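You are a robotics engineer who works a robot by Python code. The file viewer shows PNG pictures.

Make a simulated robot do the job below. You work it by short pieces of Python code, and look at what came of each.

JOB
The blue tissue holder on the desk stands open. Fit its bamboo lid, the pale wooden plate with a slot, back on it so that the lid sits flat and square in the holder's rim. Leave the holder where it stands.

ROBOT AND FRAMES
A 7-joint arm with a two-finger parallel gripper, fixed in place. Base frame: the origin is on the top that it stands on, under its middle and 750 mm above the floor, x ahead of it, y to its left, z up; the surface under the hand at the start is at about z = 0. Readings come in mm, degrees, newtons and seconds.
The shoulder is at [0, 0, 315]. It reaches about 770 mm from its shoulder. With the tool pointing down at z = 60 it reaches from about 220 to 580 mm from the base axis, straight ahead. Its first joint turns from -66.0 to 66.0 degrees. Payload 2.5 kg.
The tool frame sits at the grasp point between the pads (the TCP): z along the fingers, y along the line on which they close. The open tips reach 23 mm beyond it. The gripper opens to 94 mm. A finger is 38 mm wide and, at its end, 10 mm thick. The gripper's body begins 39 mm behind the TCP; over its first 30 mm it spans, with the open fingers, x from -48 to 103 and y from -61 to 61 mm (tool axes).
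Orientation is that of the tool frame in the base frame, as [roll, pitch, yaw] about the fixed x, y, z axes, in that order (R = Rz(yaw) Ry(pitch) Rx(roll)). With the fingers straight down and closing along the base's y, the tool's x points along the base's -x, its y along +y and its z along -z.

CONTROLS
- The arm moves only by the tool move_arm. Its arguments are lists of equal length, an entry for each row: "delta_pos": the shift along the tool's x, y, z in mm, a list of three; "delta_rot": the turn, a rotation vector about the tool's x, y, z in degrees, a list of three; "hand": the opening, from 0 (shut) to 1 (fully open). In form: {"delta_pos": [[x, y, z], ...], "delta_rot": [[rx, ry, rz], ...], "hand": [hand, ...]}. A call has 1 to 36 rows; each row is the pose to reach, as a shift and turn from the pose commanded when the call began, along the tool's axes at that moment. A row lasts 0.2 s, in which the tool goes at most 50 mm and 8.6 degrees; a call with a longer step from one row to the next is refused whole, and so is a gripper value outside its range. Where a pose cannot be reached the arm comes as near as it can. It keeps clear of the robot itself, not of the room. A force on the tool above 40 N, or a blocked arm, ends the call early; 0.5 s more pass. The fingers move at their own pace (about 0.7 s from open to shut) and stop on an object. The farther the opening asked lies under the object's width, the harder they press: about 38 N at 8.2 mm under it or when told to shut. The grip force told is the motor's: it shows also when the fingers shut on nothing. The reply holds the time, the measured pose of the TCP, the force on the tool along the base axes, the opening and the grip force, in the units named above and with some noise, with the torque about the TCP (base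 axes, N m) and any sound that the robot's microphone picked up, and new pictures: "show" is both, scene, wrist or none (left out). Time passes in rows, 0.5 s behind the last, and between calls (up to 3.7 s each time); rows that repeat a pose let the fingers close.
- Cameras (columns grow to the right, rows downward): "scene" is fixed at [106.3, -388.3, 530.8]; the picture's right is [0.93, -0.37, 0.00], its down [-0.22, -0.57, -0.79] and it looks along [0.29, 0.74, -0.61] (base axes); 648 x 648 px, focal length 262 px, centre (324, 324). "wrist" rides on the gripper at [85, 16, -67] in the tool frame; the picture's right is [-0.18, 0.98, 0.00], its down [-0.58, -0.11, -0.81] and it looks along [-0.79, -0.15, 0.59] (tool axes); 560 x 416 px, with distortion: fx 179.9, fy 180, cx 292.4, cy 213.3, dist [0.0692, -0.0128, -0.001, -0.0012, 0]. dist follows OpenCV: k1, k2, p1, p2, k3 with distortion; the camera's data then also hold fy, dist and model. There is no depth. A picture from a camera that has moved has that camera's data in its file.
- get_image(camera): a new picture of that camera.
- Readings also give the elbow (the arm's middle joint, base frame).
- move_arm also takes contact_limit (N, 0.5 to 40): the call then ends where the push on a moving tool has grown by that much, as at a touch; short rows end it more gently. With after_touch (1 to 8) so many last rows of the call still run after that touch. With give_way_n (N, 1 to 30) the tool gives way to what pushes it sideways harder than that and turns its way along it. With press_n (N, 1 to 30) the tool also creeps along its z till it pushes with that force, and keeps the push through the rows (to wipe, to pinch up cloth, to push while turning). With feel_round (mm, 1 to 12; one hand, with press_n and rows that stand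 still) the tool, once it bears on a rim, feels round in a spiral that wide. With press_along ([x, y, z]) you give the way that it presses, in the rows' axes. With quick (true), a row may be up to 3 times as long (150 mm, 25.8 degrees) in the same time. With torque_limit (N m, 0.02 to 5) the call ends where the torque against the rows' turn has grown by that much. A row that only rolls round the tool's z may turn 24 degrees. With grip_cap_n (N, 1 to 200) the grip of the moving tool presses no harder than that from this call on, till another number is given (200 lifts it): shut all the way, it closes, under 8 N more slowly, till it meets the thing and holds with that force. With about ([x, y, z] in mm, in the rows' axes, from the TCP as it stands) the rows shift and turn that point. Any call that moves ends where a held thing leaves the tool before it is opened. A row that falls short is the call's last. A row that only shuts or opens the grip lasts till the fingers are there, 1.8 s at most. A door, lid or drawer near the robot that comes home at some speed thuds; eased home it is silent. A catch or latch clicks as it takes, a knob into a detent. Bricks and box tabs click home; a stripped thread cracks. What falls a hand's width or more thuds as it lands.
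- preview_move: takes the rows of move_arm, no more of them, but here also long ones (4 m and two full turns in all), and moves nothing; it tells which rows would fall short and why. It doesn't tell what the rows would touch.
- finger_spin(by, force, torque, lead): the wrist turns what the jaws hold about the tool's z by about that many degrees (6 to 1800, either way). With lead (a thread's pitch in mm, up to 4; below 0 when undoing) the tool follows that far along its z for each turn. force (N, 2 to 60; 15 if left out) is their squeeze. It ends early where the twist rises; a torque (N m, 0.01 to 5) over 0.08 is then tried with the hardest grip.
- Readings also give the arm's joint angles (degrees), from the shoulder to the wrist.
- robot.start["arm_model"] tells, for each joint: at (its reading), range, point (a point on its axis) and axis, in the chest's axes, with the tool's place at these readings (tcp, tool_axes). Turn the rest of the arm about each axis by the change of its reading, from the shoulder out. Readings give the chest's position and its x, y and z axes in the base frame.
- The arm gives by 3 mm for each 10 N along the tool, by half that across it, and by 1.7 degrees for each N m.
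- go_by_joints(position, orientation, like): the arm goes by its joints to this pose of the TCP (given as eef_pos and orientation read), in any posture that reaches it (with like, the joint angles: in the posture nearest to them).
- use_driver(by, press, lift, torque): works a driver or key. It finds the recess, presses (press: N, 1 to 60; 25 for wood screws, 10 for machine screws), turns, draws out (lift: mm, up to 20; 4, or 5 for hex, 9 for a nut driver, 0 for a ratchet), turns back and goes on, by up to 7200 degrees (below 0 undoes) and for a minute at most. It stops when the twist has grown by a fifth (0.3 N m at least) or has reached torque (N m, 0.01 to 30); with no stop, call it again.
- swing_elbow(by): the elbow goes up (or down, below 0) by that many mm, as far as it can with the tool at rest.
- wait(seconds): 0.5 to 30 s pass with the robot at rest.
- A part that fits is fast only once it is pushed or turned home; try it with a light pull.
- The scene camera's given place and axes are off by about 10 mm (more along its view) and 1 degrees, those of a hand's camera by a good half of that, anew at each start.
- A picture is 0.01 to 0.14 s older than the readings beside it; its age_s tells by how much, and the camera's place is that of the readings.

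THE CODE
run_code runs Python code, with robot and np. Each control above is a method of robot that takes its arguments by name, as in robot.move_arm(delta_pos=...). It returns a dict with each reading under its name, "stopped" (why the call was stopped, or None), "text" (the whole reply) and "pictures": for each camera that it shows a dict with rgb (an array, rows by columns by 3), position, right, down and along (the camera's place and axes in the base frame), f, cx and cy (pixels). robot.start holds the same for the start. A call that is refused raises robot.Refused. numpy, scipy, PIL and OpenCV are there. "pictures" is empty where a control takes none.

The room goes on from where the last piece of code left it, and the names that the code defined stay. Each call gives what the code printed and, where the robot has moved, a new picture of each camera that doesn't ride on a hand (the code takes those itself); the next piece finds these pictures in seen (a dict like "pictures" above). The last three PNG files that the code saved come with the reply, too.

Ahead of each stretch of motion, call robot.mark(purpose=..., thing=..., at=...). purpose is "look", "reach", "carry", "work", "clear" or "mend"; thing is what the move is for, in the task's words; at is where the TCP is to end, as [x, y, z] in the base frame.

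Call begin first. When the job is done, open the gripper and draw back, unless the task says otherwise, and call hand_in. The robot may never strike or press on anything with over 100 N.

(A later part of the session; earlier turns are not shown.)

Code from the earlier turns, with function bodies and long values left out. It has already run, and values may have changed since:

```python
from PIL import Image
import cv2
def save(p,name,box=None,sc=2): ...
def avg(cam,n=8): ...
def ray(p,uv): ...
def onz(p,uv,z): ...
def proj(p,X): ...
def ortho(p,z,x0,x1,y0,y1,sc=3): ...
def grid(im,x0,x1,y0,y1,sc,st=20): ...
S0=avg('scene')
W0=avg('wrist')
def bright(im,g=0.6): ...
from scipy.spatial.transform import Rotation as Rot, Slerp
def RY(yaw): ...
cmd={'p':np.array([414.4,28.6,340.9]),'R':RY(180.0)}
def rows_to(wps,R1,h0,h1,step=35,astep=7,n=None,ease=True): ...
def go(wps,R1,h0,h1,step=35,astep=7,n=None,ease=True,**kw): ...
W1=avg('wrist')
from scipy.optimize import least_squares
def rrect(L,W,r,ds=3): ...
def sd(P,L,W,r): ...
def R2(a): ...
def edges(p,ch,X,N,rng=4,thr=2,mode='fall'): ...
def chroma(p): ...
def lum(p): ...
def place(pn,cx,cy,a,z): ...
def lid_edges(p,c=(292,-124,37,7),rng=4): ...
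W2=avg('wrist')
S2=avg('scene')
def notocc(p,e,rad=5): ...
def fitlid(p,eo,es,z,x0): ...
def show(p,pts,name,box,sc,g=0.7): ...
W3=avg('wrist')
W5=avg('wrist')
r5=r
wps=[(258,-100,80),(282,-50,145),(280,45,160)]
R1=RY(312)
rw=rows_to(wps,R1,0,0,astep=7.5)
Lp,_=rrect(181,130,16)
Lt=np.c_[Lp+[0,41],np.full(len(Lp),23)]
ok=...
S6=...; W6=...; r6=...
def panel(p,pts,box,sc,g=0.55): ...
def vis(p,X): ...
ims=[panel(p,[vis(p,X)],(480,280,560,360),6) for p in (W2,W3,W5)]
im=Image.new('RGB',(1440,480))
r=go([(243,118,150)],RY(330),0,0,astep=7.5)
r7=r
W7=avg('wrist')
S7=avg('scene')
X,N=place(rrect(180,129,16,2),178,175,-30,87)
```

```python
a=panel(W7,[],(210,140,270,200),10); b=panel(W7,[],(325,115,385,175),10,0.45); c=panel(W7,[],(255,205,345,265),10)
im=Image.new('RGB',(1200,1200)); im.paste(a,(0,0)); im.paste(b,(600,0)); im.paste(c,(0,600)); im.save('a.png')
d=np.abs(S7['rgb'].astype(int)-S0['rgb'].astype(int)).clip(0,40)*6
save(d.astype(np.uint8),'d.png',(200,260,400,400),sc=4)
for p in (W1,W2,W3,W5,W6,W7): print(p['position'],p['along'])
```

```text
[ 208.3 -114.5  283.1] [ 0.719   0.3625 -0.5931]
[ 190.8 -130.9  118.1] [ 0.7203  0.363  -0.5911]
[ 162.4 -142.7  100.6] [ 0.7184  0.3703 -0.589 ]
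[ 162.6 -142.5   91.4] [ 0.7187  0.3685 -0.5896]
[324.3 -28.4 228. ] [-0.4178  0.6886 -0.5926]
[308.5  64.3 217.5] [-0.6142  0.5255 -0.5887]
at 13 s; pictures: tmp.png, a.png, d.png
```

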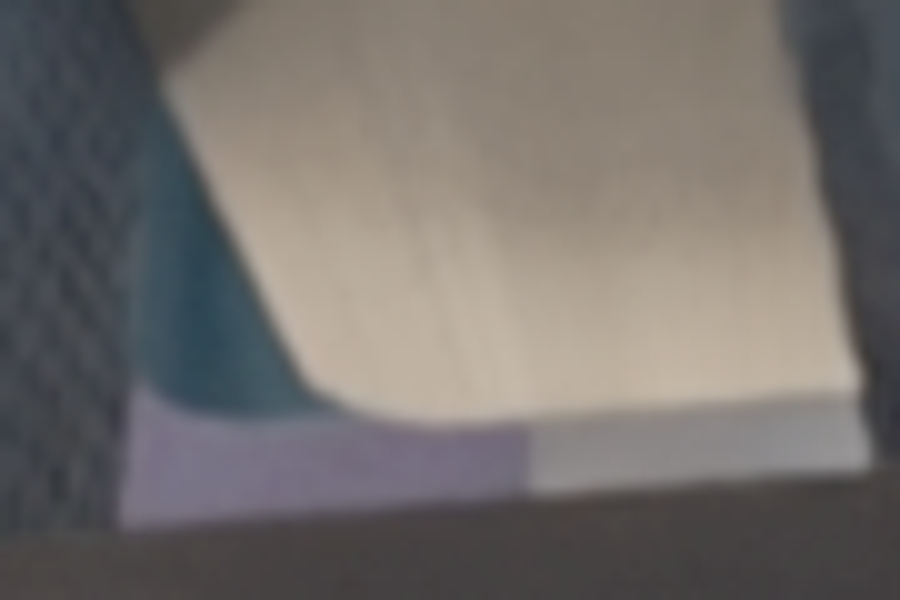

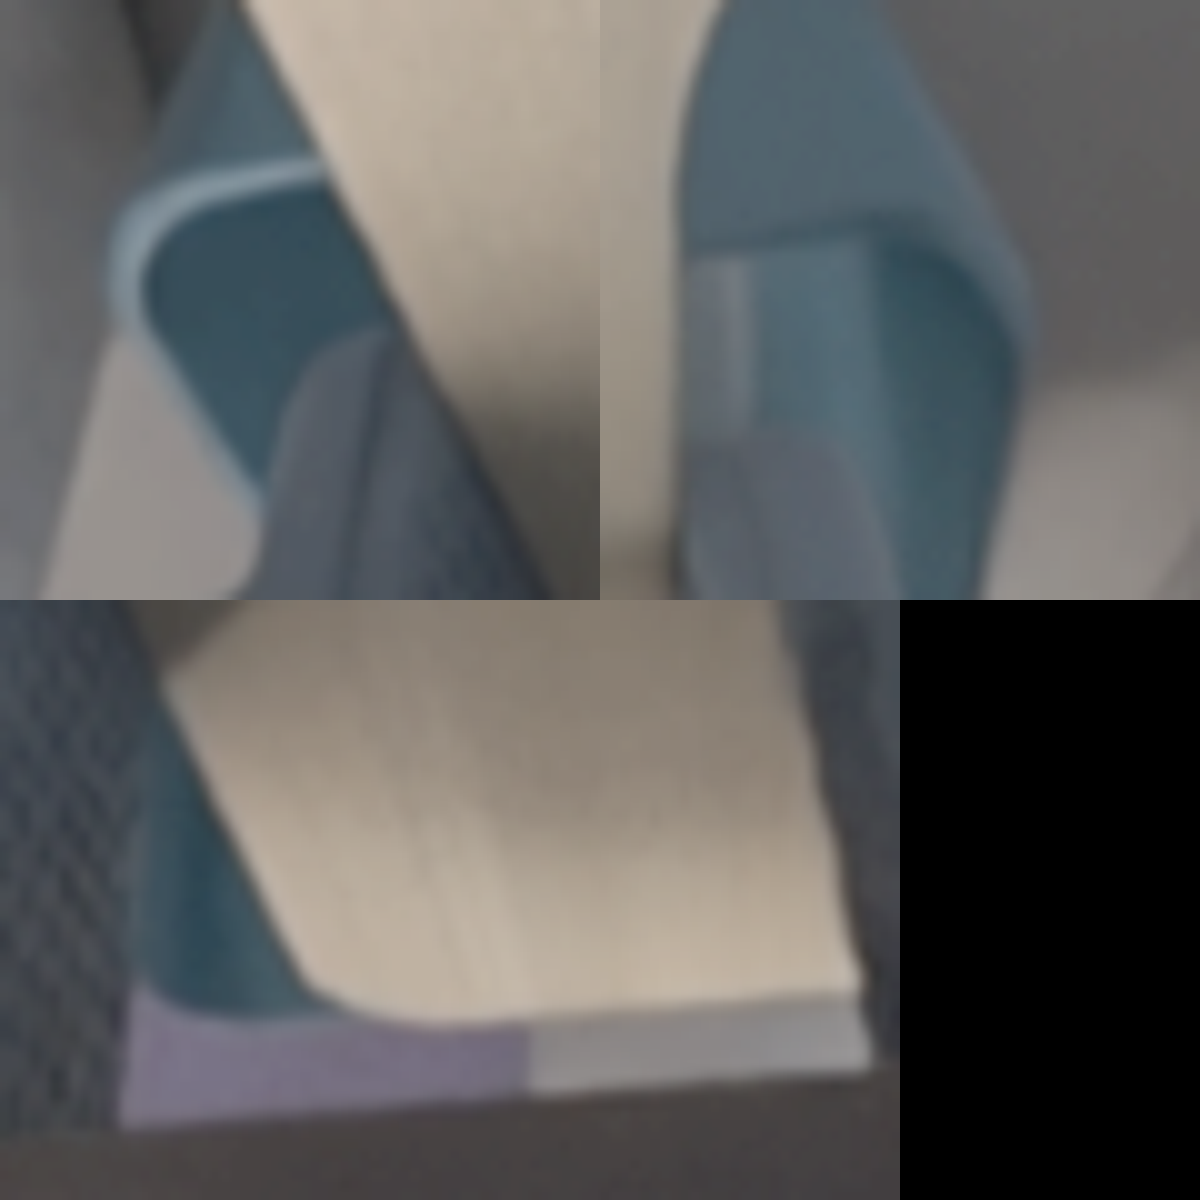

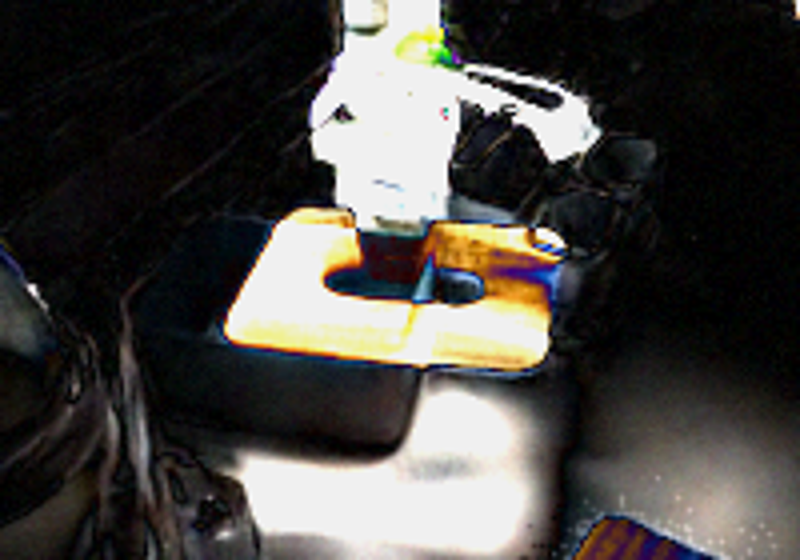

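```python
from scipy.spatial import cKDTree
def px(l,o,s): return np.array(l,float)/s+o-0.5
rim={}
rim['W7']=np.r_[px([(310,167),(270,172),(230,180),(190,191),(160,210),(137,240),(128,280),(135,320),(160,365),(200,425),(240,485)],(210,140),10),
 px([(100,250),(150,242),(200,234),(250,226),(300,224),(350,243),(395,285),(420,335),(418,390),(402,470),(382,570)],(325,115),10),px([(160,398),(200,413),(250,418),(300,416)],(255,205),10)]
rim['W1']=px([(890,358),(800,402),(700,451),(600,500),(500,551),(400,601),(330,638),(290,665),(255,700),(233,740),(231,800),(230,900),(228,1000),(228,1080),(240,1100),(280,1101),(350,1082),(450,1048),(600,997),(750,947),(880,902)],(410,0),6)
rim['W2']=px([(470,120),(420,147),(370,175),(320,200),(285,212),(330,219),(400,216),(470,212)],(480,280),6)
rim['W3']=px([(470,281),(400,286),(340,291),(280,304),(220,321),(300,343),(400,342)],(480,280),6)
rim['W6']=px([(112,298),(182,346),(252,400)],(255,195),7)
rim['S0']=px([(150,422),(250,430),(400,445),(550,462),(700,479),(770,482),(820,465),(845,410),(875,320),(905,230),(915,180),(850,148),(700,130),(550,115),(400,102),(310,100),(260,118),(215,185),(130,305),(90,375)],(225,305),11)
V=dict(W0=W0,W1=W1,W2=W2,W3=W3,W5=W5,W6=W6,W7=W7,S0=S0,S2=S2,S6=S6,S7=S7)
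def camR(p): return np.stack([p['right'],p['down'],p['along']],1)
# nominal mount from readings
Rts=[Rot.from_euler('xyz',q['orientation'],degrees=True).as_matrix() for q in (r5,r6,r7)]
Rm=Rot.from_matrix([Rt.T@camR(p) for Rt,p in zip(Rts,(W5,W6,W7))]).mean().as_matrix()
tms=[Rt.T@(p['position']-q['eef_pos']) for Rt,p,q in zip(Rts,(W5,W6,W7),(r5,r6,r7))]; tm=np.mean(tms,0); print(tms)
def toolpose(p): R=Rot.from_matrix(camR(p)@Rm.T).as_matrix(); return R,p['position']-R@tm
def inhand(pn,T,c=(0,41,0,17.5)):
    X,N=place(pn,*c); return X@T[0].T+T[1],N@T[0].T
lid={}
for k,c in (('W0',(292.4,-124.4,37.5,6)),('W1',(292.4,-124.4,37.5,6)),('S0',(291,-126,37,6)),('W2',(213.5,-70.3,37.9,6)),('W3',(212.3,-70.8,37.9,6)),('S2',(211.6,-70.4,37.2,6))):
    p=V[k]; eo,_=edges(p,chroma(p),*place(rrect(181,130,16),*c),rng=3,thr=1.5); 
    es,_=edges(p,p['rgb'][...,0].astype(float),*place(rrect(99,34,16.9),*c),mode='rise',rng=3,thr=4)
    rad=4 if k[0]=='W' else 2
    lid[k]=(notocc(p,eo,rad),notocc(p,es,rad) if len(es) and k[0]=='W' else np.zeros((0,2)))
def held_edges(k):
    p=V[k]; T=toolpose(V['W'+k[1:]])
    eo,io=edges(p,chroma(p),*inhand(rrect(181,130,16),T),rng=4,thr=1.5)
    es,i_s=edges(p,p['rgb'][...,0].astype(float),*inhand(rrect(99,34,16.9),T),mode='rise',rng=4,thr=3)
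    P=rrect(181,130,16)[0][io]; Ps=rrect(99,34,16.9)[0][i_s]
    if k[0]=='W':
        eo=eo[~((P[:,1]<-60)&(P[:,0]<25)&(P[:,0]>-30))&~((eo[:,0]>335)&(eo[:,0]<392)&(eo[:,1]>200))]; es=es[Ps[:,0]>22]
    else:
        eo=eo[~((P[:,1]<-55)&(P[:,0]>-65)&(P[:,0]<45))]; es=es[:0]
    return eo,es
for k in ('W6','W7','S6','S7'): lid[k]=held_edges(k)
a=panel(W7,lid['W7'],(160,0,560,260),3,0.8); b=panel(S6,lid['S6'],(265,305,375,385),5.4,0.8); c=panel(S7,lid['S7'],(245,295,355,375),5.4,0.8)
im=Image.new('RGB',(1200,1212)); im.paste(a,(0,0)); im.paste(b,(0,780)); im.paste(c,(600,780)); im.save('a.png')
def curve(L,W,r,m=10,ml=14):
    cs=np.array([(L/2-r,W/2-r),(-L/2+r,W/2-r),(-L/2+r,-W/2+r),(L/2-r,-W/2+r)]); out=[]
    for i in range(4):
        a=np.arange(m)/m*np.pi/2+i*np.pi/2; out.append(cs[i]+r*np.c_[np.cos(a),np.sin(a)])
        a=(i+1)*np.pi/2; n=np.array([np.cos(a),np.sin(a)])
        if np.linalg.norm(cs[(i+1)%4]-cs[i])>0.5: out.append(cs[i]+r*n+(np.arange(ml)/ml)[:,None]*(cs[(i+1)%4]-cs[i]))
    return np.vstack(out)
def adist(rays,C,X):
    # signed angular distance of unit rays from the 3D closed curve X seen from C
    D=X-C; D/=np.linalg.norm(D,axis=1)[:,None]; E=np.roll(D,-1,0)-D
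    t=np.clip(((rays[:,None]-D)*E).sum(2)/(E*E).sum(1),0,1)
    dv=rays[:,None]-D-t[...,None]*E; dd=np.linalg.norm(dv,axis=2); j=dd.argmin(1)
    n=np.cross(D[j],E[j]); n/=np.linalg.norm(n,axis=1)[:,None]
    return (rays*n).sum(1)
def camrays(p,e):
    if len(e)==0: return np.zeros((0,3))
    d=ray(p,e)@np.linalg.inv(camR(p)).T; return d/np.linalg.norm(d,axis=1)[:,None]
def bundle(use_scene=True,verbose=True):
    par=dict(wt=([0]*3,[4]*3),wr=([0]*3,[.6]*3),st=([0]*3,[10]*3),sr=([0]*3,[1]*3),dim=([181,130,16,99,34],[9]*5),zl=([6],[1.5]),
      A=([292.4,-124.4,37.5],[30]*3),B=([213,-70.5,37.9],[30]*3),H=([0,0,0,0,0,0],[9,.4,.4,.5,.5,.25]),rim=([174,168,-30,88,178,127,16],[40]*7),sb=([0],[1]),wb=([0],[.3]))
    for k in V:
        if k[0]=='W': par['n'+k]=([0]*6,[.4]*3+[.12]*3)
    sl={};x0=[];sg=[]
    for k,(a,b) in par.items(): sl[k]=slice(len(x0),len(x0)+len(a)); x0+=a; sg+=b
    x0=np.array(x0,float); sg=np.array(sg,float)
    rv=lambda v: Rot.from_rotvec(v,degrees=True).as_matrix()
    TP={k:toolpose(V[k]) for k in V if k[0]=='W'}
    LR={k:[camrays(V[k],e) for e in lid[k]] for k in lid}; RR={k:camrays(V[k],rim[k]) for k in rim}
    def tool(x,k): R,t=TP[k]; n=x[sl['n'+k]]; return R@rv(n[3:]),t+n[:3]
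    def cam(x,k):
        if k[0]=='S': return Rot.from_matrix(camR(V[k])).as_matrix()@rv(x[sl['sr']]),V[k]['position']+x[sl['st']]
        R,t=tool(x,k); return R@Rm@rv(x[sl['wr']]),t+R@(tm+x[sl['wt']])
    def f(x,rep=False):
        out={}; d=x[sl['dim']]; zl=x[sl['zl']][0]; cs=[curve(*d[:3]),curve(d[3],d[4],d[4]/2)]
        for k in lid:
            if k[0]=='S' and not use_scene: continue
            R,C=cam(x,k)
            for j in (0,1):
                if not len(LR[k][j]): continue
                if int(k[1:])<=3:
                    c=x[sl['A' if int(k[1:])<2 else 'B']]; X=np.c_[cs[j]@R2(c[2]).T+c[:2],np.full(len(cs[j]),zl)]
                else:
                    h=x[sl['H']]; Rt,t=tool(x,'W'+k[1:]); X=(np.c_[cs[j]+[0,(d[1]+d[4])/4],np.zeros(len(cs[j]))]@rv(h[3:]).T+h[:3]+[0,0,23.4-zl])@Rt.T+t
                e=adist(LR[k][j]@R.T,C,X)*V[k]['f']*(-1 if int(k[1:])<=3 else 1)
                out['l'+k+str(j)]=(e-(x[sl['sb']][0] if k[0]=='S' else x[sl['wb']][0])*(1-2*j))/0.7
        h=x[sl['rim']]; c=curve(*h[4:]); X=np.c_[c@R2(h[2]).T+h[:2],np.full(len(c),h[3])]
        for k in rim:
            if k[0]=='S' and not use_scene: continue
            R,C=cam(x,k); out['r'+k]=adist(RR[k]@R.T,C,X)*V[k]['f']/(0.6 if k[0]=='S' else 0.4)
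        out['strip']=np.array([((d[1]-d[4])/2-48.2)/0.6])
        if rep: return out
        o=np.concatenate(list(out.values())); o=np.sign(o)*np.sqrt(2*(np.sqrt(1+o*o)-1))
        return np.r_[o,(x-x0)/sg]
    r=least_squares(f,x0,x_scale=np.minimum(sg,1),diff_step=None,max_nfev=40)
    cov=np.linalg.inv(r.jac.T@r.jac); s=np.sqrt(np.diag(cov))
    for k in par:
        if k[0]!='n': print(k,r.x[sl[k]].round(2),'+-',s[sl[k]].round(2))
    if verbose: print({k:round(float(np.sqrt(np.mean(v**2))),2) for k,v in f(r.x,True).items()})
    def fixed(k):
        R,C=cam(r.x,k); p=dict(V[k]); p.update(position=C,right=R[:,0],down=R[:,1],along=R[:,2]); return p
    return {k:r.x[sl[k]] for k in par},fixed
B,fixed=bundle()
B2,_=bundle(False)
```

```text
[array([ 83.24319013,  15.51631311, -68.26401192]), array([ 84.38644394,  15.80640246, -67.22533541]), array([ 83.6907294 ,  14.74142276, -66.8925427 ])]
wt [ 5.37 -1.19 -0.08] +- [0.56 0.45 1.43]
wr [ 0.17 -0.06  0.39] +- [0.1  0.17 0.13]
st [ 2.55  3.44 -6.76] +- [2.11 1.58 2.07]
sr [-0.39 -0.33 -0.26] +- [0.16 0.21 0.16]
dim [180.12 129.87  16.63  98.21  33.3 ] +- [0.62 0.42 0.42 0.47 0.2 ]
zl [6.16] +- [1.39]
A [ 288.02 -128.44   37.31] +- [0.58 0.55 0.24]
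B [209.02 -74.6   37.66] +- [0.4  0.37 0.22]
H [ 5.05 -0.1  -0.06  0.21  0.13 -0.01] +- [0.52 0.29 0.25 0.12 0.11 0.2 ]
rim [173.82 166.19 -29.62  86.62 174.62 126.9   15.93] +- [0.8  0.59 0.27 1.44 1.04 0.5  0.59]
sb [-0.05] +- [0.09]
wb [0.08] +- [0.1]
{'lW00': 0.18, 'lW10': 0.22, 'lW11': 0.24, 'lS00': 0.29, 'lW20': 0.37, 'lW21': 0.62, 'lW30': 0.34, 'lW31': 0.75, 'lS20': 0.35, 'lW60': 0.23, 'lW61': 0.41, 'lW70': 0.23, 'lW71': 0.38, 'lS60': 0.4, 'lS70': 0.34, 'rW7': 0.38, 'rW1': 0.33, 'rW2': 0.33, 'rW3': 0.13, 'rW6': 2.53, 'rS0': 0.46, 'strip': 0.14}
wt [ 5.68 -1.1  -0.04] +- [0.67 0.5  1.47]
wr [ 0.11 -0.09  0.41] +- [0.12 0.18 0.14]
st [-0.  0. -0.] +- [10. 10. 10.]
sr [-0.  0. -0.] +- [1. 1. 1.]
dim [181.06 130.24  16.64  98.25  33.21] +- [1.   0.57 0.54 0.56 0.22]
zl [6.] +- [1.4]
A [ 287.55 -128.77   37.34] +- [0.81 0.65 0.3 ]
B [208.98 -74.57  37.66] +- [0.55 0.64 0.24]
H [ 5.2  -0.16 -0.03  0.13  0.05  0.08] +- [0.75 0.34 0.25 0.13 0.12 0.21]
rim [173.03 166.51 -29.65  86.5  175.61 127.18  15.96] +- [1.05 0.76 0.3  1.48 1.64 0.57 0.61]
sb [0.] +- [1.]
wb [0.16] +- [0.11]
{'lW00': 0.17, 'lW10': 0.23, 'lW11': 0.24, 'lW20': 0.37, 'lW21': 0.62, 'lW30': 0.33, 'lW31': 0.75, 'lW60': 0.2, 'lW61': 0.38, 'lW70': 0.23, 'lW71': 0.36, 'rW7': 0.4, 'rW1': 0.34, 'rW2': 0.33, 'rW3': 0.07, 'rW6': 1.83, 'strip': 0.52}
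at 13 s; pictures: tmp.png, a.png
```

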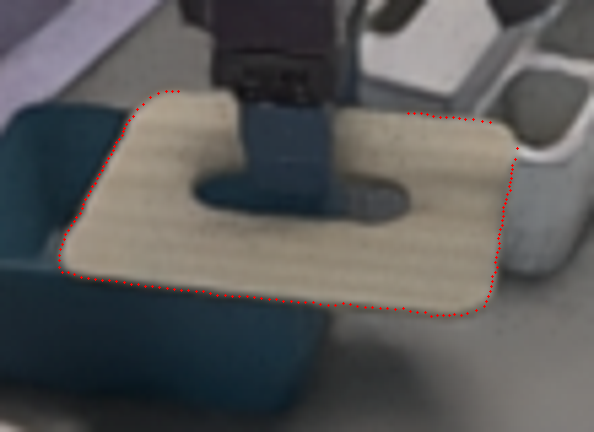

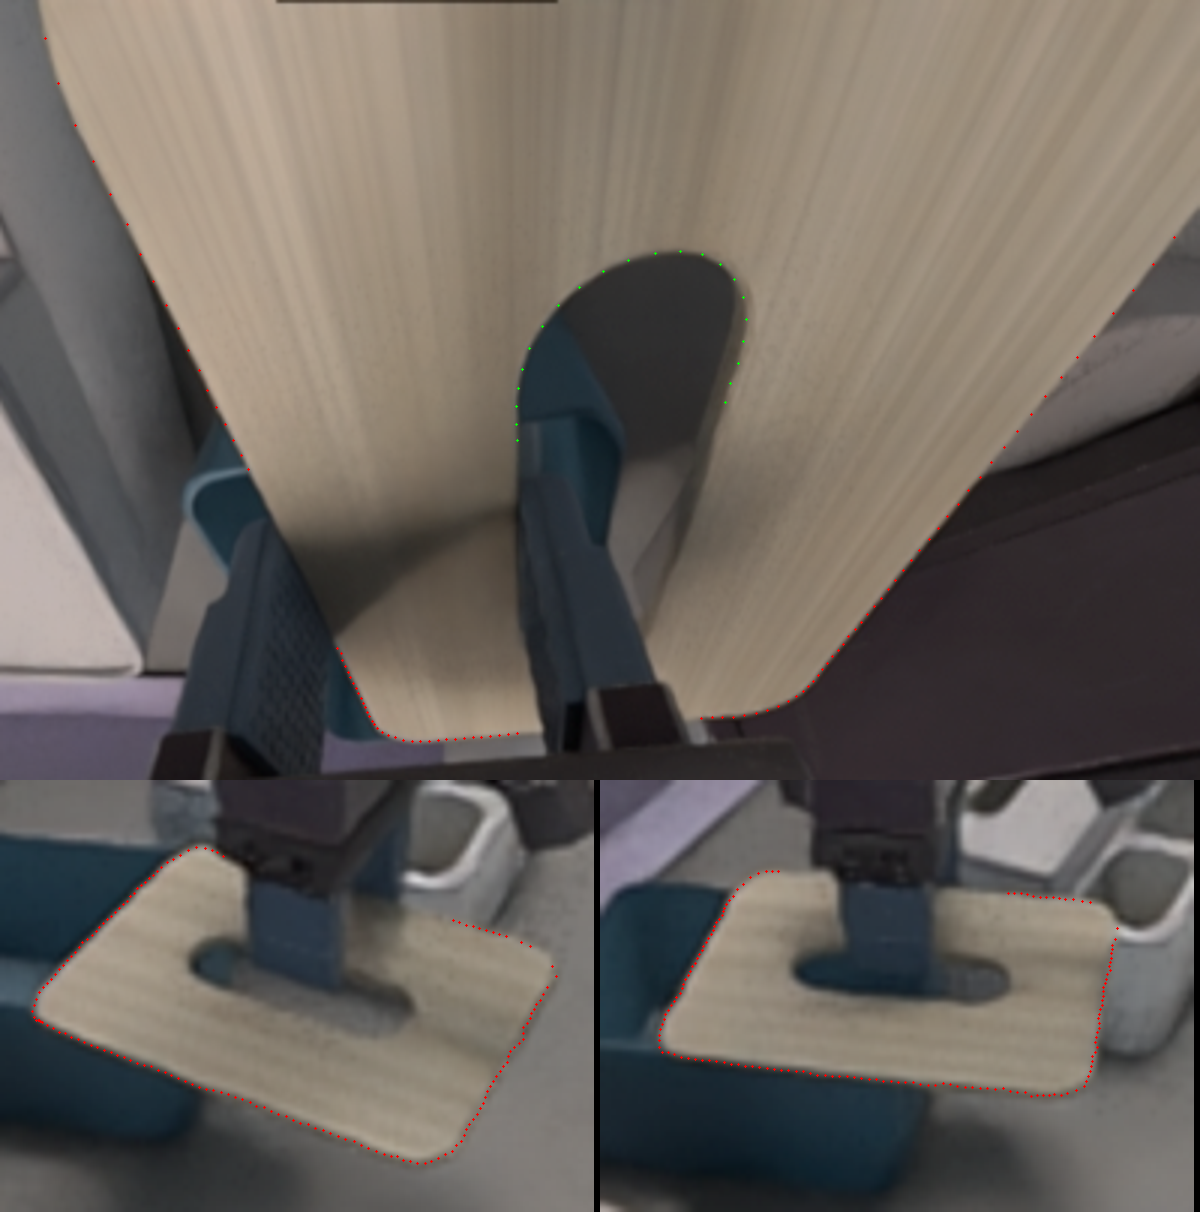

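```python
yaw=-29.65; Rg=RY(yaw); tgt=np.array([173.0,166.6,0])-Rg.apply([5.1,40.7,0]); print(tgt)
robot.mark(purpose='carry',thing='bamboo lid',at=[float(tgt[0]),float(tgt[1]),108])
r=go([(196,194,136),(tgt[0],tgt[1],116)],Rg,0,0,step=22); r8=r
W8=avg('wrist'); S8=avg('scene',12); V.update(W8=W8,S8=S8)
save(W8,'w.png',None,2); show(S8,[],'s.png',(215,285,335,385),9,0.7)
print(toolpose(W8))
```

```text
[188.70208443 204.49385893  -0.        ]
clock: 14.6
eef_pos: [188.4, 204.4, 118.0]
orientation: [180.0, 0.2, -29.6]
contact_force: [0.3, 0.1, -0.3]
wrist_torque: [0.0, -0.02, 0.01]
width: 47.8
gripper_force: 22.4
joint angles: [-23.2, 30.8, 25.9, 135.0, -38.1, 21.0, -68.3]
elbow: [155.7, 80.7, 563.4]
joints allow a turn about the tool's z of: [300.0, -130.0]
chest position: [0.5, -0.1, 315.5]
chest axes: [[1.0, 0.0, 0.0], [0.0, 1.0, 0.0], [0.0, 0.0, 1.0]]
(array([[ 0.86996818, -0.49308819, -0.00440424],
       [-0.49309218, -0.86997705,  0.00020493],
       [-0.00393263,  0.00199342, -0.99999028]]), array([189.89387475, 202.88010726, 116.83886777]))
at 15 s; pictures: scene, w.png, s.png
```

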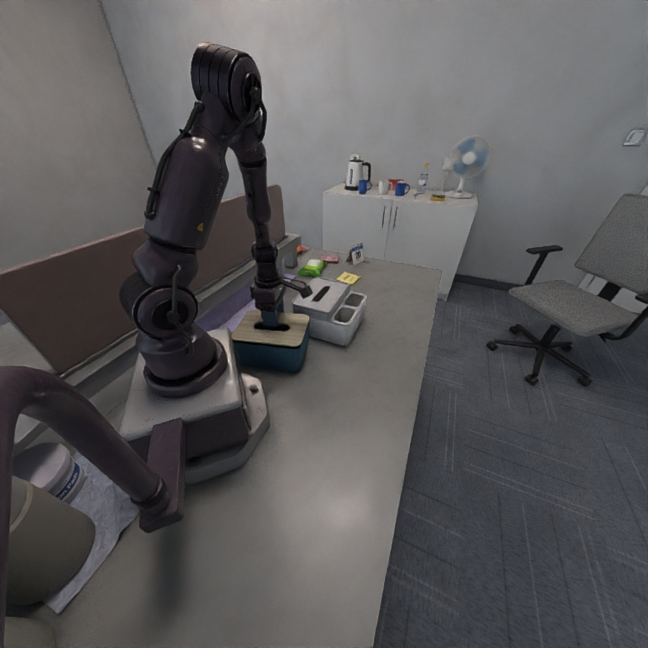

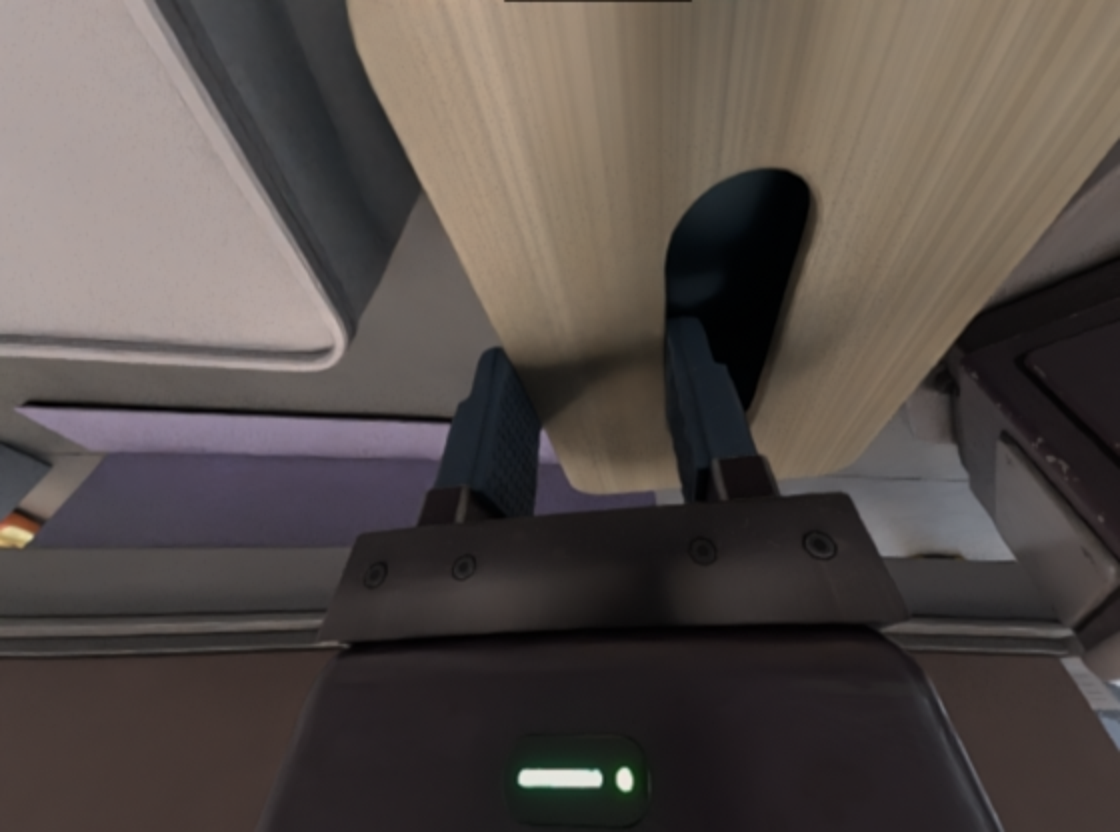

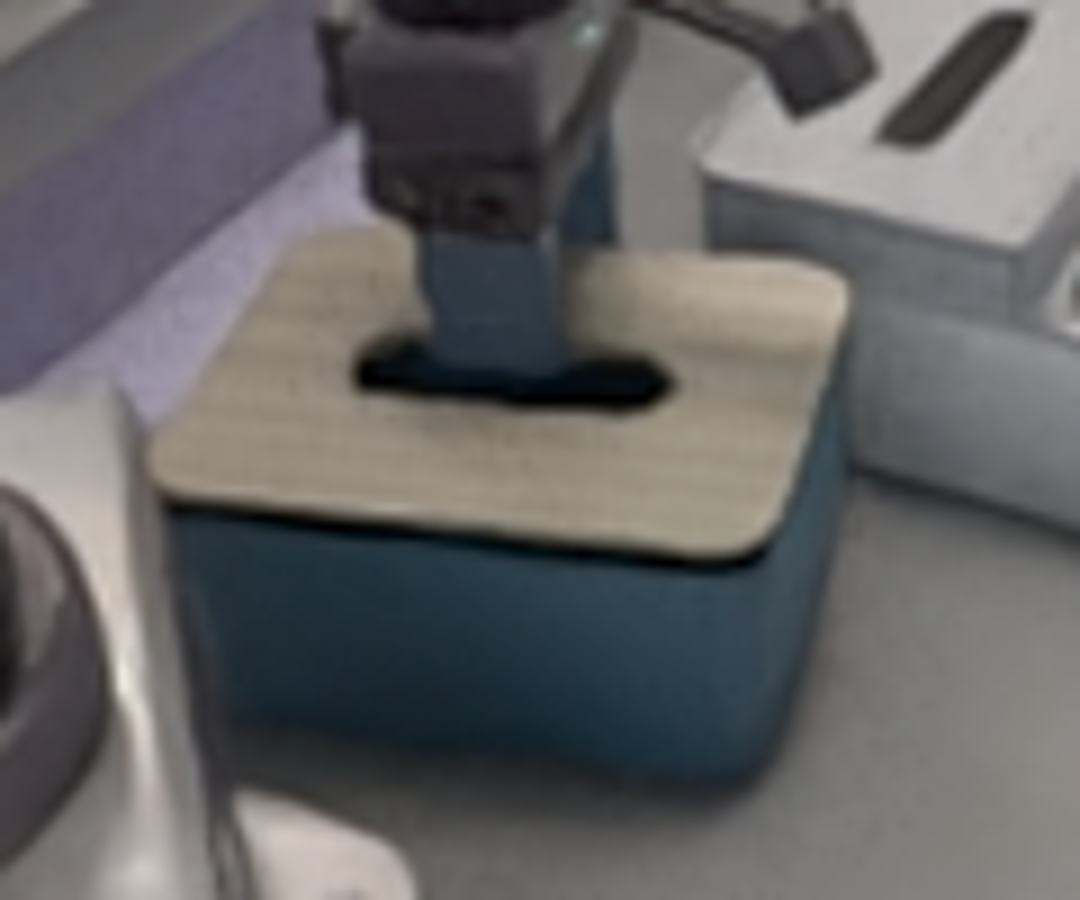

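```python
EE={'W0':([414.4,29.1,340.7],[-180,0,179.9]),'W1':([285.3,-76.4,216.2],[179.8,-.1,-142.8]),'W2':([268.2,-91.4,49.5],[179.9,0,-142.6]),'W3':([238.4,-103,34.5],[180,.2,-142.2])}
for k,q in (('W5',r5),('W6',r6),('W7',r7),('W8',r8)): EE[k]=(q['eef_pos'],q['orientation'])
for k in EE:
    V[k]['ee']=EE[k]; R=Rot.from_euler('xyz',EE[k][1],degrees=True).as_matrix()
    print(k,(R.T@(V[k]['position']-EE[k][0])).round(1),Rot.from_matrix(R.T@camR(V[k])@Rm.T).as_rotvec(degrees=True).round(2))
def toolpose(p): return Rot.from_euler('xyz',p['ee'][1],degrees=True).as_matrix(),np.array(p['ee'][0],float)
lid['W8']=held_edges('W8'); lid['S8']=held_edges('S8')
B,fixed=bundle()
F=fixed('S8'); h=B['rim']
X,_=place(rrect(h[4],h[5],h[6],2),*h[:4])
XL,_=inhand(rrect(180,130,16.6),toolpose(W8),(B['H'][0],40.7,0,17.3))
show(S8,[proj(F,X),proj(F,XL),lid['S8'][0]],'s.png',(220,300,325,380),10,0.7)
show(W7,[proj(fixed('W7'),X)],'w.png',(200,110,400,270),5,0.6)
```

```text
W0 [ 84.6  14.6 -67.6] [-0.16  0.01 -0.12]
W1 [ 84.5  16.4 -66.7] [-0.12 -0.05 -0.08]
W2 [ 85.5  15.8 -68.6] [-0.07 -0.06  0.04]
W3 [ 84.2  15.2 -66.4] [-0.07 -0.   -0.14]
W5 [ 83.2  15.5 -68.3] [ 0.05  0.05 -0.04]
W6 [ 84.4  15.8 -67.2] [-0.07 -0.05  0.02]
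W7 [ 83.7  14.7 -66.9] [0.01 0.   0.02]
W8 [ 85.9  15.7 -66.3] [-0.11 -0.03 -0.06]
wt [ 7.22 -1.49 -0.12] +- [0.53 0.42 1.43]
wr [ 0.07 -0.01  0.51] +- [0.09 0.15 0.12]
st [ 3.03  0.1  -3.48] +- [1.78 1.31 2.02]
sr [-0.4  -0.4  -0.09] +- [0.15 0.17 0.14]
dim [180.6  130.17  16.51  98.87  33.36] +- [0.58 0.4  0.38 0.46 0.19]
zl [6.06] +- [1.39]
A [ 288.22 -129.87   37.22] +- [0.55 0.55 0.22]
B [208.88 -75.37  37.57] +- [0.39 0.37 0.2 ]
H [ 6.32 -0.29 -0.04  0.11  0.06  0.01] +- [0.5  0.29 0.24 0.11 0.1  0.18]
rim [173.55 166.6  -29.82  86.94 176.52 127.77  16.1 ] +- [0.71 0.56 0.26 1.44 0.99 0.49 0.6 ]
sb [-0.19] +- [0.08]
wb [0.04] +- [0.09]
{'lW00': 0.15, 'lW10': 0.22, 'lW11': 0.27, 'lS00': 0.32, 'lW20': 0.38, 'lW21': 0.66, 'lW30': 0.34, 'lW31': 0.81, 'lS20': 0.35, 'lW60': 0.25, 'lW61': 0.36, 'lW70': 0.26, 'lW71': 0.33, 'lS60': 0.41, 'lS70': 0.33, 'lW80': 0.27, 'lW81': 0.47, 'lS80': 0.47, 'rW7': 0.38, 'rW1': 0.37, 'rW2': 0.34, 'rW3': 0.16, 'rW6': 2.15, 'rS0': 0.7, 'strip': 0.34}
at 15 s; pictures: s.png, w.png
```

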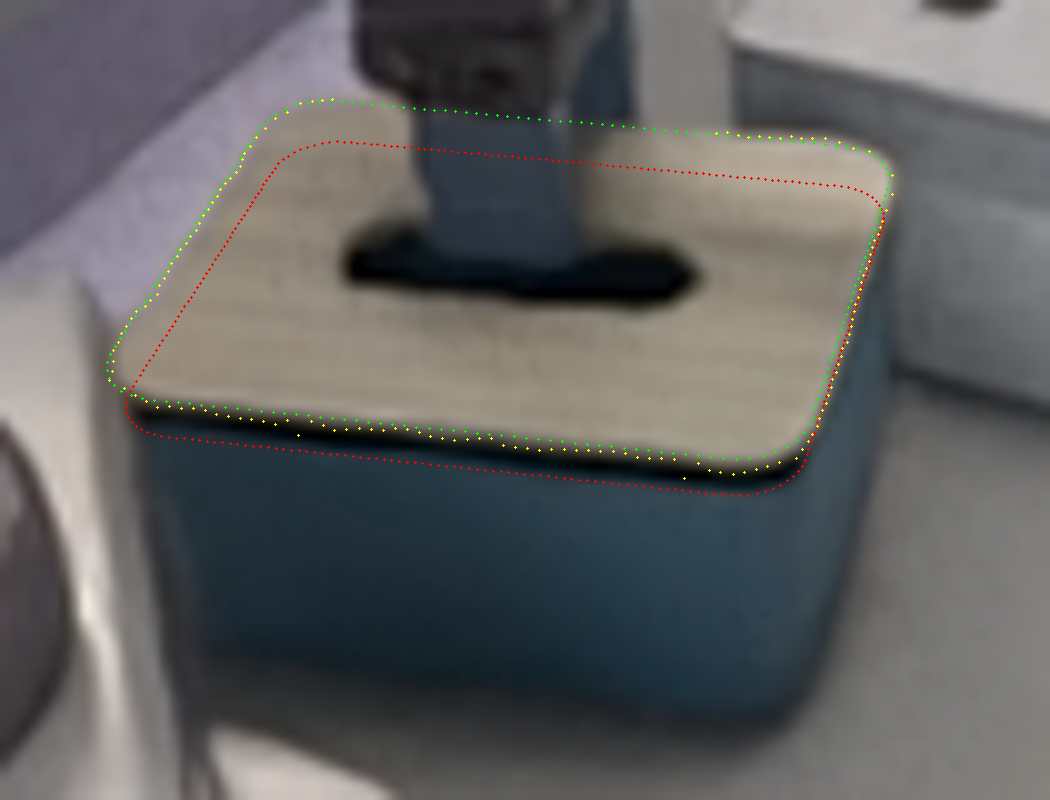

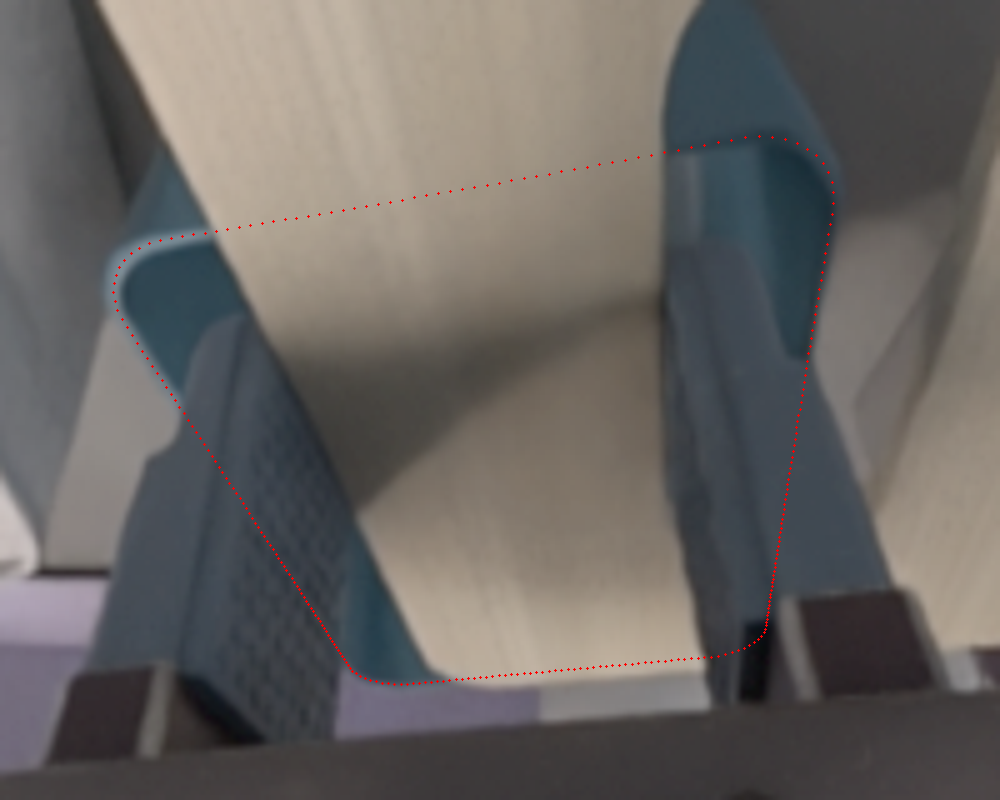

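```python
Rg=RY(-29.75)
robot.mark(purpose='carry',thing='bamboo lid',at=[188.4,204.8,106])
r=go([(188.4,204.8,103)],Rg,0,0,n=11,ease=False,contact_limit=3); r9=r
W9=avg('wrist'); S9=avg('scene',12); W9['ee']=(r['eef_pos'],r['orientation'])
save(W9,'w.png',None,2); show(S9,[],'s.png',(220,300,325,380),10,0.7)
d=np.abs(W9['rgb'].astype(int)-W8['rgb'].astype(int)).clip(0,40)*6
save(d.astype(np.uint8),'d.png',(140,0,560,280),sc=2)
```

```text
clock: 16.4
eef_pos: [189.1, 205.6, 110.7]
orientation: [-179.9, 0.1, -29.6]
contact_force: [0.4, -0.3, 0.6]
wrist_torque: [0.08, -0.02, -0.01]
width: 47.8
gripper_force: 22.6
joint angles: [-24.6, 31.8, 24.4, 134.9, -39.3, 19.9, -67.2]
elbow: [157.1, 85.1, 557.7]
joints allow a turn about the tool's z of: [300.0, -130.0]
chest position: [0.5, -0.1, 315.5]
chest axes: [[1.0, 0.0, 0.0], [0.0, 1.0, 0.0], [0.0, 0.0, 1.0]]
stopped in row 7: the force on the tool changed by as much as was asked; the commanded pose now lies on the row's line, as far along as the tool got
at 16 s; pictures: scene, w.png, s.png, d.png
```

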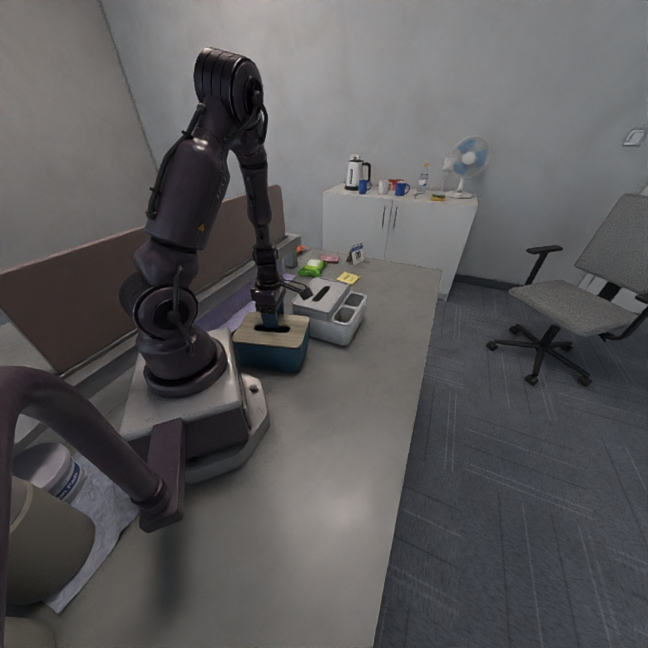

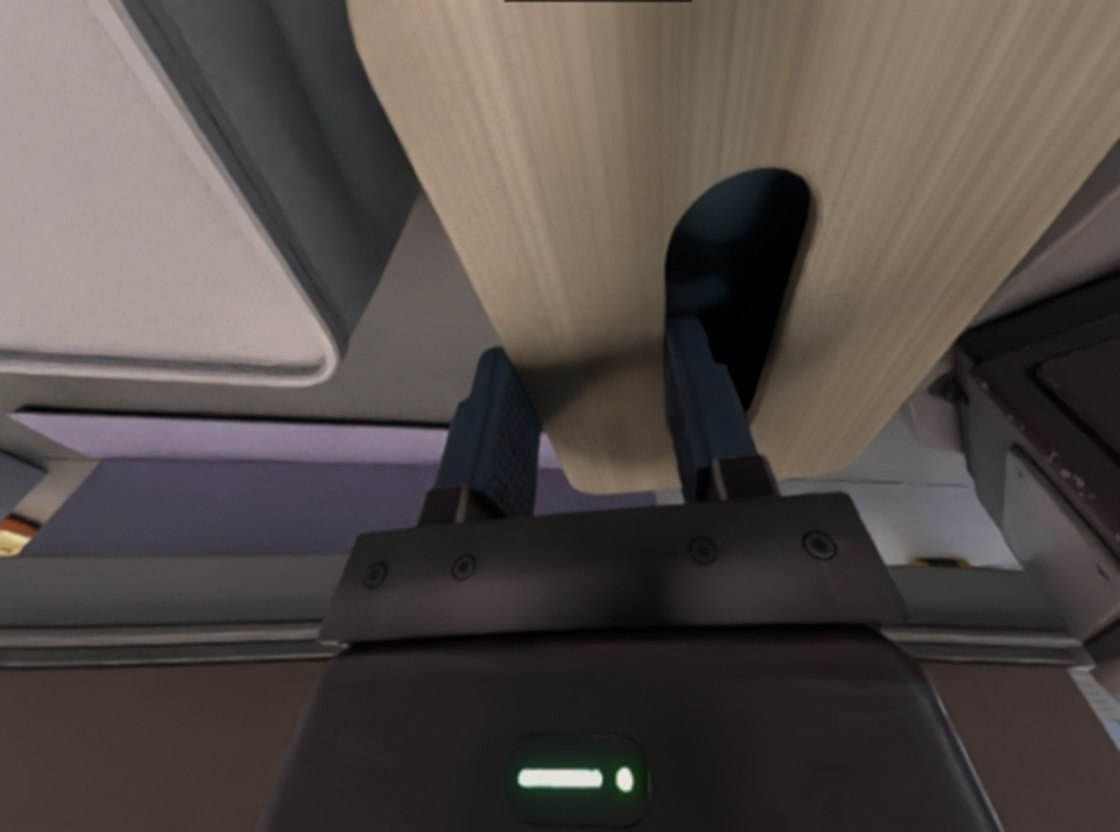

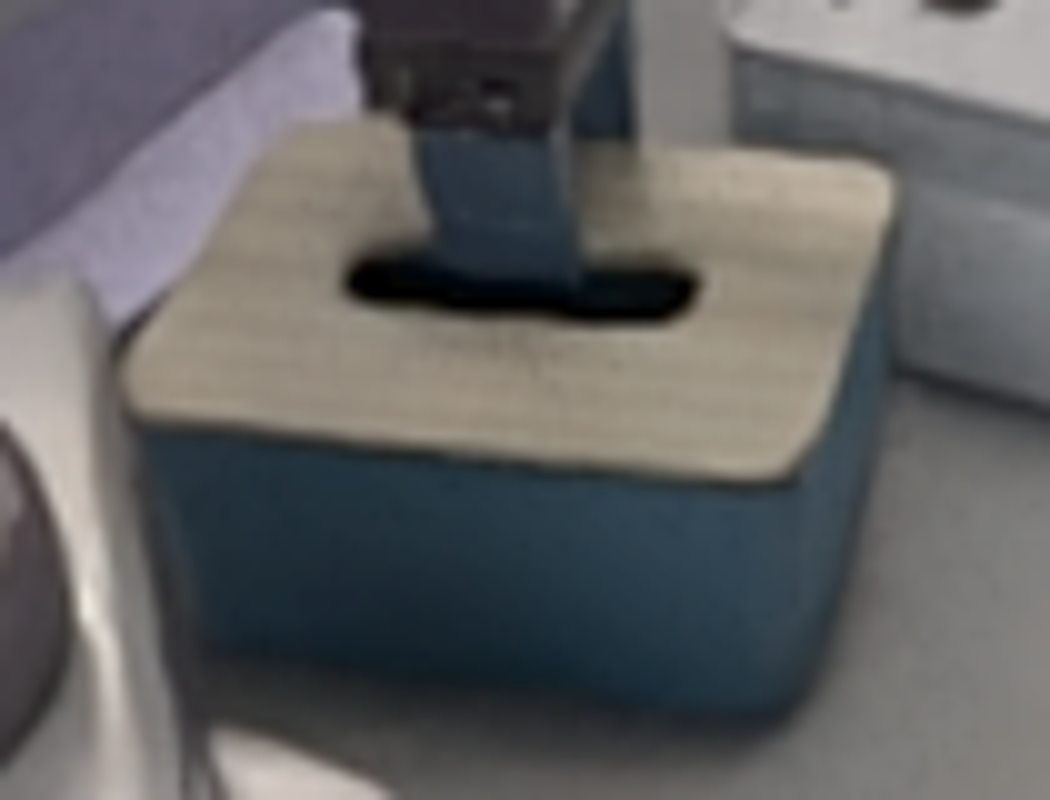

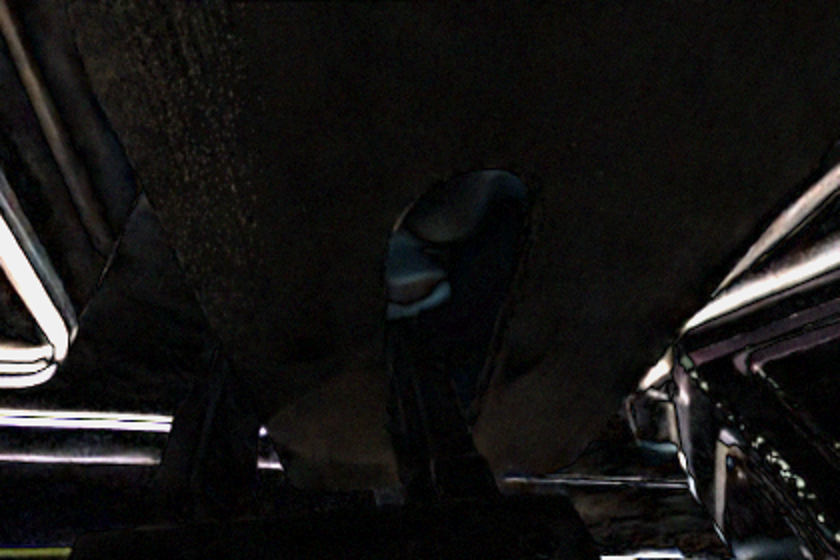

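```python
import matplotlib; matplotlib.use('Agg'); import matplotlib.pyplot as plt
```

```text
Traceback (most recent call last):
  File "code21", line 2, in <module>
    import matplotlib; matplotlib.use('Agg'); import matplotlib.pyplot as plt
    ^^^^^^^^^^^^^^^^^
ModuleNotFoundError: No module named 'matplotlib'
at 16 s; pictures: none, as the robot has not moved
```

```python
def wall(p,path,zs):
    P=np.array([path+[0,0,z] for z in zs]); uv=proj(p,P.reshape(-1,3)).reshape(len(zs),-1,2).astype(np.float32)
    return cv2.remap(p['rgb'],uv[...,0].copy(),uv[...,1].copy(),cv2.INTER_CUBIC)
zs=np.arange(6,-14,-0.5)
xs=np.arange(-5,25,0.5)
d=B['dim']; out={}
for k in ('W5','W6','W7','W8'):
    R,t=toolpose(V[k]); path=np.c_[xs+B['H'][0],np.full(len(xs),40.6+d[4]/2),np.full(len(xs),17.3)]@R.T+t
    out[k]=wall(fixed(k),path,zs).mean(1)
c=B['B']; path=np.c_[np.c_[np.arange(-10,25,.5),np.full(70,d[4]/2)]@R2(c[2]).T+c[:2],np.full(70,6.06)]
out['W2']=wall(fixed('W2'),path,zs).mean(1)
a=np.radians(np.arange(-45,-15,1.)); path=np.c_[np.c_[d[3]/2-d[4]/2+d[4]/2*np.cos(a),d[4]/2*np.sin(a)]@R2(c[2]).T+c[:2],np.full(len(a),6.06)]
out['W3']=wall(fixed('W3'),path,zs).mean(1)
c=B['A']; path=np.c_[np.c_[np.full(80,-d[0]/2),np.arange(-40,40)]@R2(c[2]).T+c[:2],np.full(80,6.06)]
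out['S0']=wall(fixed('S0'),path,zs).mean(1)
print(list(out))
for i,z in enumerate(zs): print('%5.1f'%z,' | '.join('%3d %3d'%(v[i][0],v[i][0]-v[i][2]) for v in out.values()))
ims=[panel(p,[],(325,70,425,230),4,0.7) for p in (W3,W5,W6)]
im=Image.new('RGB',(1200,640)); [im.paste(q,(400*i,0)) for i,q in enumerate(ims)]; im.save('a.png')
```

```text
['W5', 'W6', 'W7', 'W8', 'W2', 'W3', 'S0']
  6.0 143  33 |  88  20 |  89  20 |  90  20 | 154  36 | 152  37 | 140  24
  5.5 143  33 |  88  20 |  90  20 |  90  20 | 153  36 | 152  37 | 138  23
  5.0 142  33 |  87  20 |  90  20 |  89  20 | 151  36 | 152  37 | 136  22
  4.5 141  32 |  86  20 |  89  20 |  88  20 | 150  35 | 152  37 | 133  22
  4.0 141  32 |  85  19 |  89  20 |  88  20 | 149  35 | 152  37 | 130  21
  3.5 141  32 |  85  19 |  88  20 |  87  20 | 148  34 | 152  37 | 125  21
  3.0 142  31 |  85  18 |  88  19 |  87  20 | 146  34 | 151  36 | 120  20
  2.5 140  31 |  84  18 |  88  19 |  86  20 | 142  33 | 151  35 | 115  19
  2.0 133  30 |  81  18 |  87  19 |  84  19 | 134  31 | 150  34 | 109  19
  1.5 121  28 |  76  17 |  85  18 |  80  19 | 124  30 | 147  33 | 103  18
  1.0 107  26 |  71  16 |  80  17 |  75  18 | 114  28 | 141  31 |  96  17
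  0.5  94  23 |  67  15 |  74  16 |  70  17 | 105  26 | 130  28 |  90  16
  0.0  83  21 |  62  15 |  67  15 |  64  16 |  96  23 | 113  26 |  83  15
 -0.5  72  18 |  58  14 |  62  13 |  58  15 |  86  21 |  93  23 |  76  14
 -1.0  61  16 |  55  13 |  56  12 |  50  13 |  76  18 |  75  20 |  70  14
 -1.5  53  13 |  53  12 |  51  11 |  43  12 |  68  16 |  62  18 |  64  13
 -2.0  48  12 |  52  12 |  48  10 |  38  11 |  62  14 |  53  15 |  58  12
 -2.5  45  10 |  52  11 |  46   9 |  35  10 |  58  13 |  49  14 |  53  11
 -3.0  44   9 |  51  11 |  45   8 |  33   9 |  55  11 |  46  12 |  48  10
 -3.5  43   8 |  51  11 |  44   7 |  32   8 |  53  10 |  45  11 |  45  10
 -4.0  41   8 |  51  10 |  44   7 |  31   7 |  50   9 |  44  10 |  42   9
 -4.5  38   7 |  52  10 |  43   7 |  30   7 |  47   9 |  42  10 |  39   9
 -5.0  35   6 |  56  10 |  43   6 |  27   5 |  43   8 |  39   9 |  38   8
 -5.5  32   6 |  61  10 |  43   6 |  23   4 |  39   8 |  35   8 |  38   8
 -6.0  30   6 |  66  10 |  43   6 |  16   3 |  37   7 |  31   7 |  38   7
 -6.5  32   6 |  70   9 |  42   5 |  10   2 |  39   7 |  30   7 |  40   7
 -7.0  37   6 |  73   9 |  41   5 |   4   1 |  44   7 |  33   7 |  42   7
 -7.5  44   6 |  75   9 |  40   5 |   1   0 |  52   8 |  40   8 |  45   6
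 -8.0  51   6 |  75   9 |  40   5 |   0   0 |  61   8 |  50   8 |  48   6
 -8.5  57   7 |  75   9 |  41   5 |   0  -1 |  69   9 |  60   9 |  53   6
 -9.0  62   7 |  75   9 |  41   5 |   0  -1 |  76   9 |  69  10 |  57   6
 -9.5  67   7 |  75   9 |  41   5 |   0  -1 |  81   9 |  76  10 |  62   6
-10.0  70   8 |  74   9 |  41   5 |   0  -1 |  84  10 |  81  11 |  67   6
-10.5  72   8 |  74   9 |  41   5 |   0  -1 |  87  10 |  84  11 |  72   6
-11.0  74   8 |  74   9 |  41   4 |   0  -1 |  89  10 |  86  12 |  78   6
-11.5  75   8 |  74   9 |  40   4 |   0  -1 |  90  10 |  88  12 |  83   6
-12.0  77   8 |  73   9 |  40   4 |   0  -1 |  91  10 |  90  13 |  88   6
-12.5  78   8 |  73   9 |  40   4 |   0  -1 |  93  10 |  91  13 |  93   7
-13.0  79   8 |  72   9 |  40   4 |   1  -1 |  94  10 |  92  13 |  98   7
-13.5  80   8 |  72   8 |  39   4 |   0  -1 |  95  10 |  93  12 | 102   7
at 16 s; pictures: tmp.png, a.png
```

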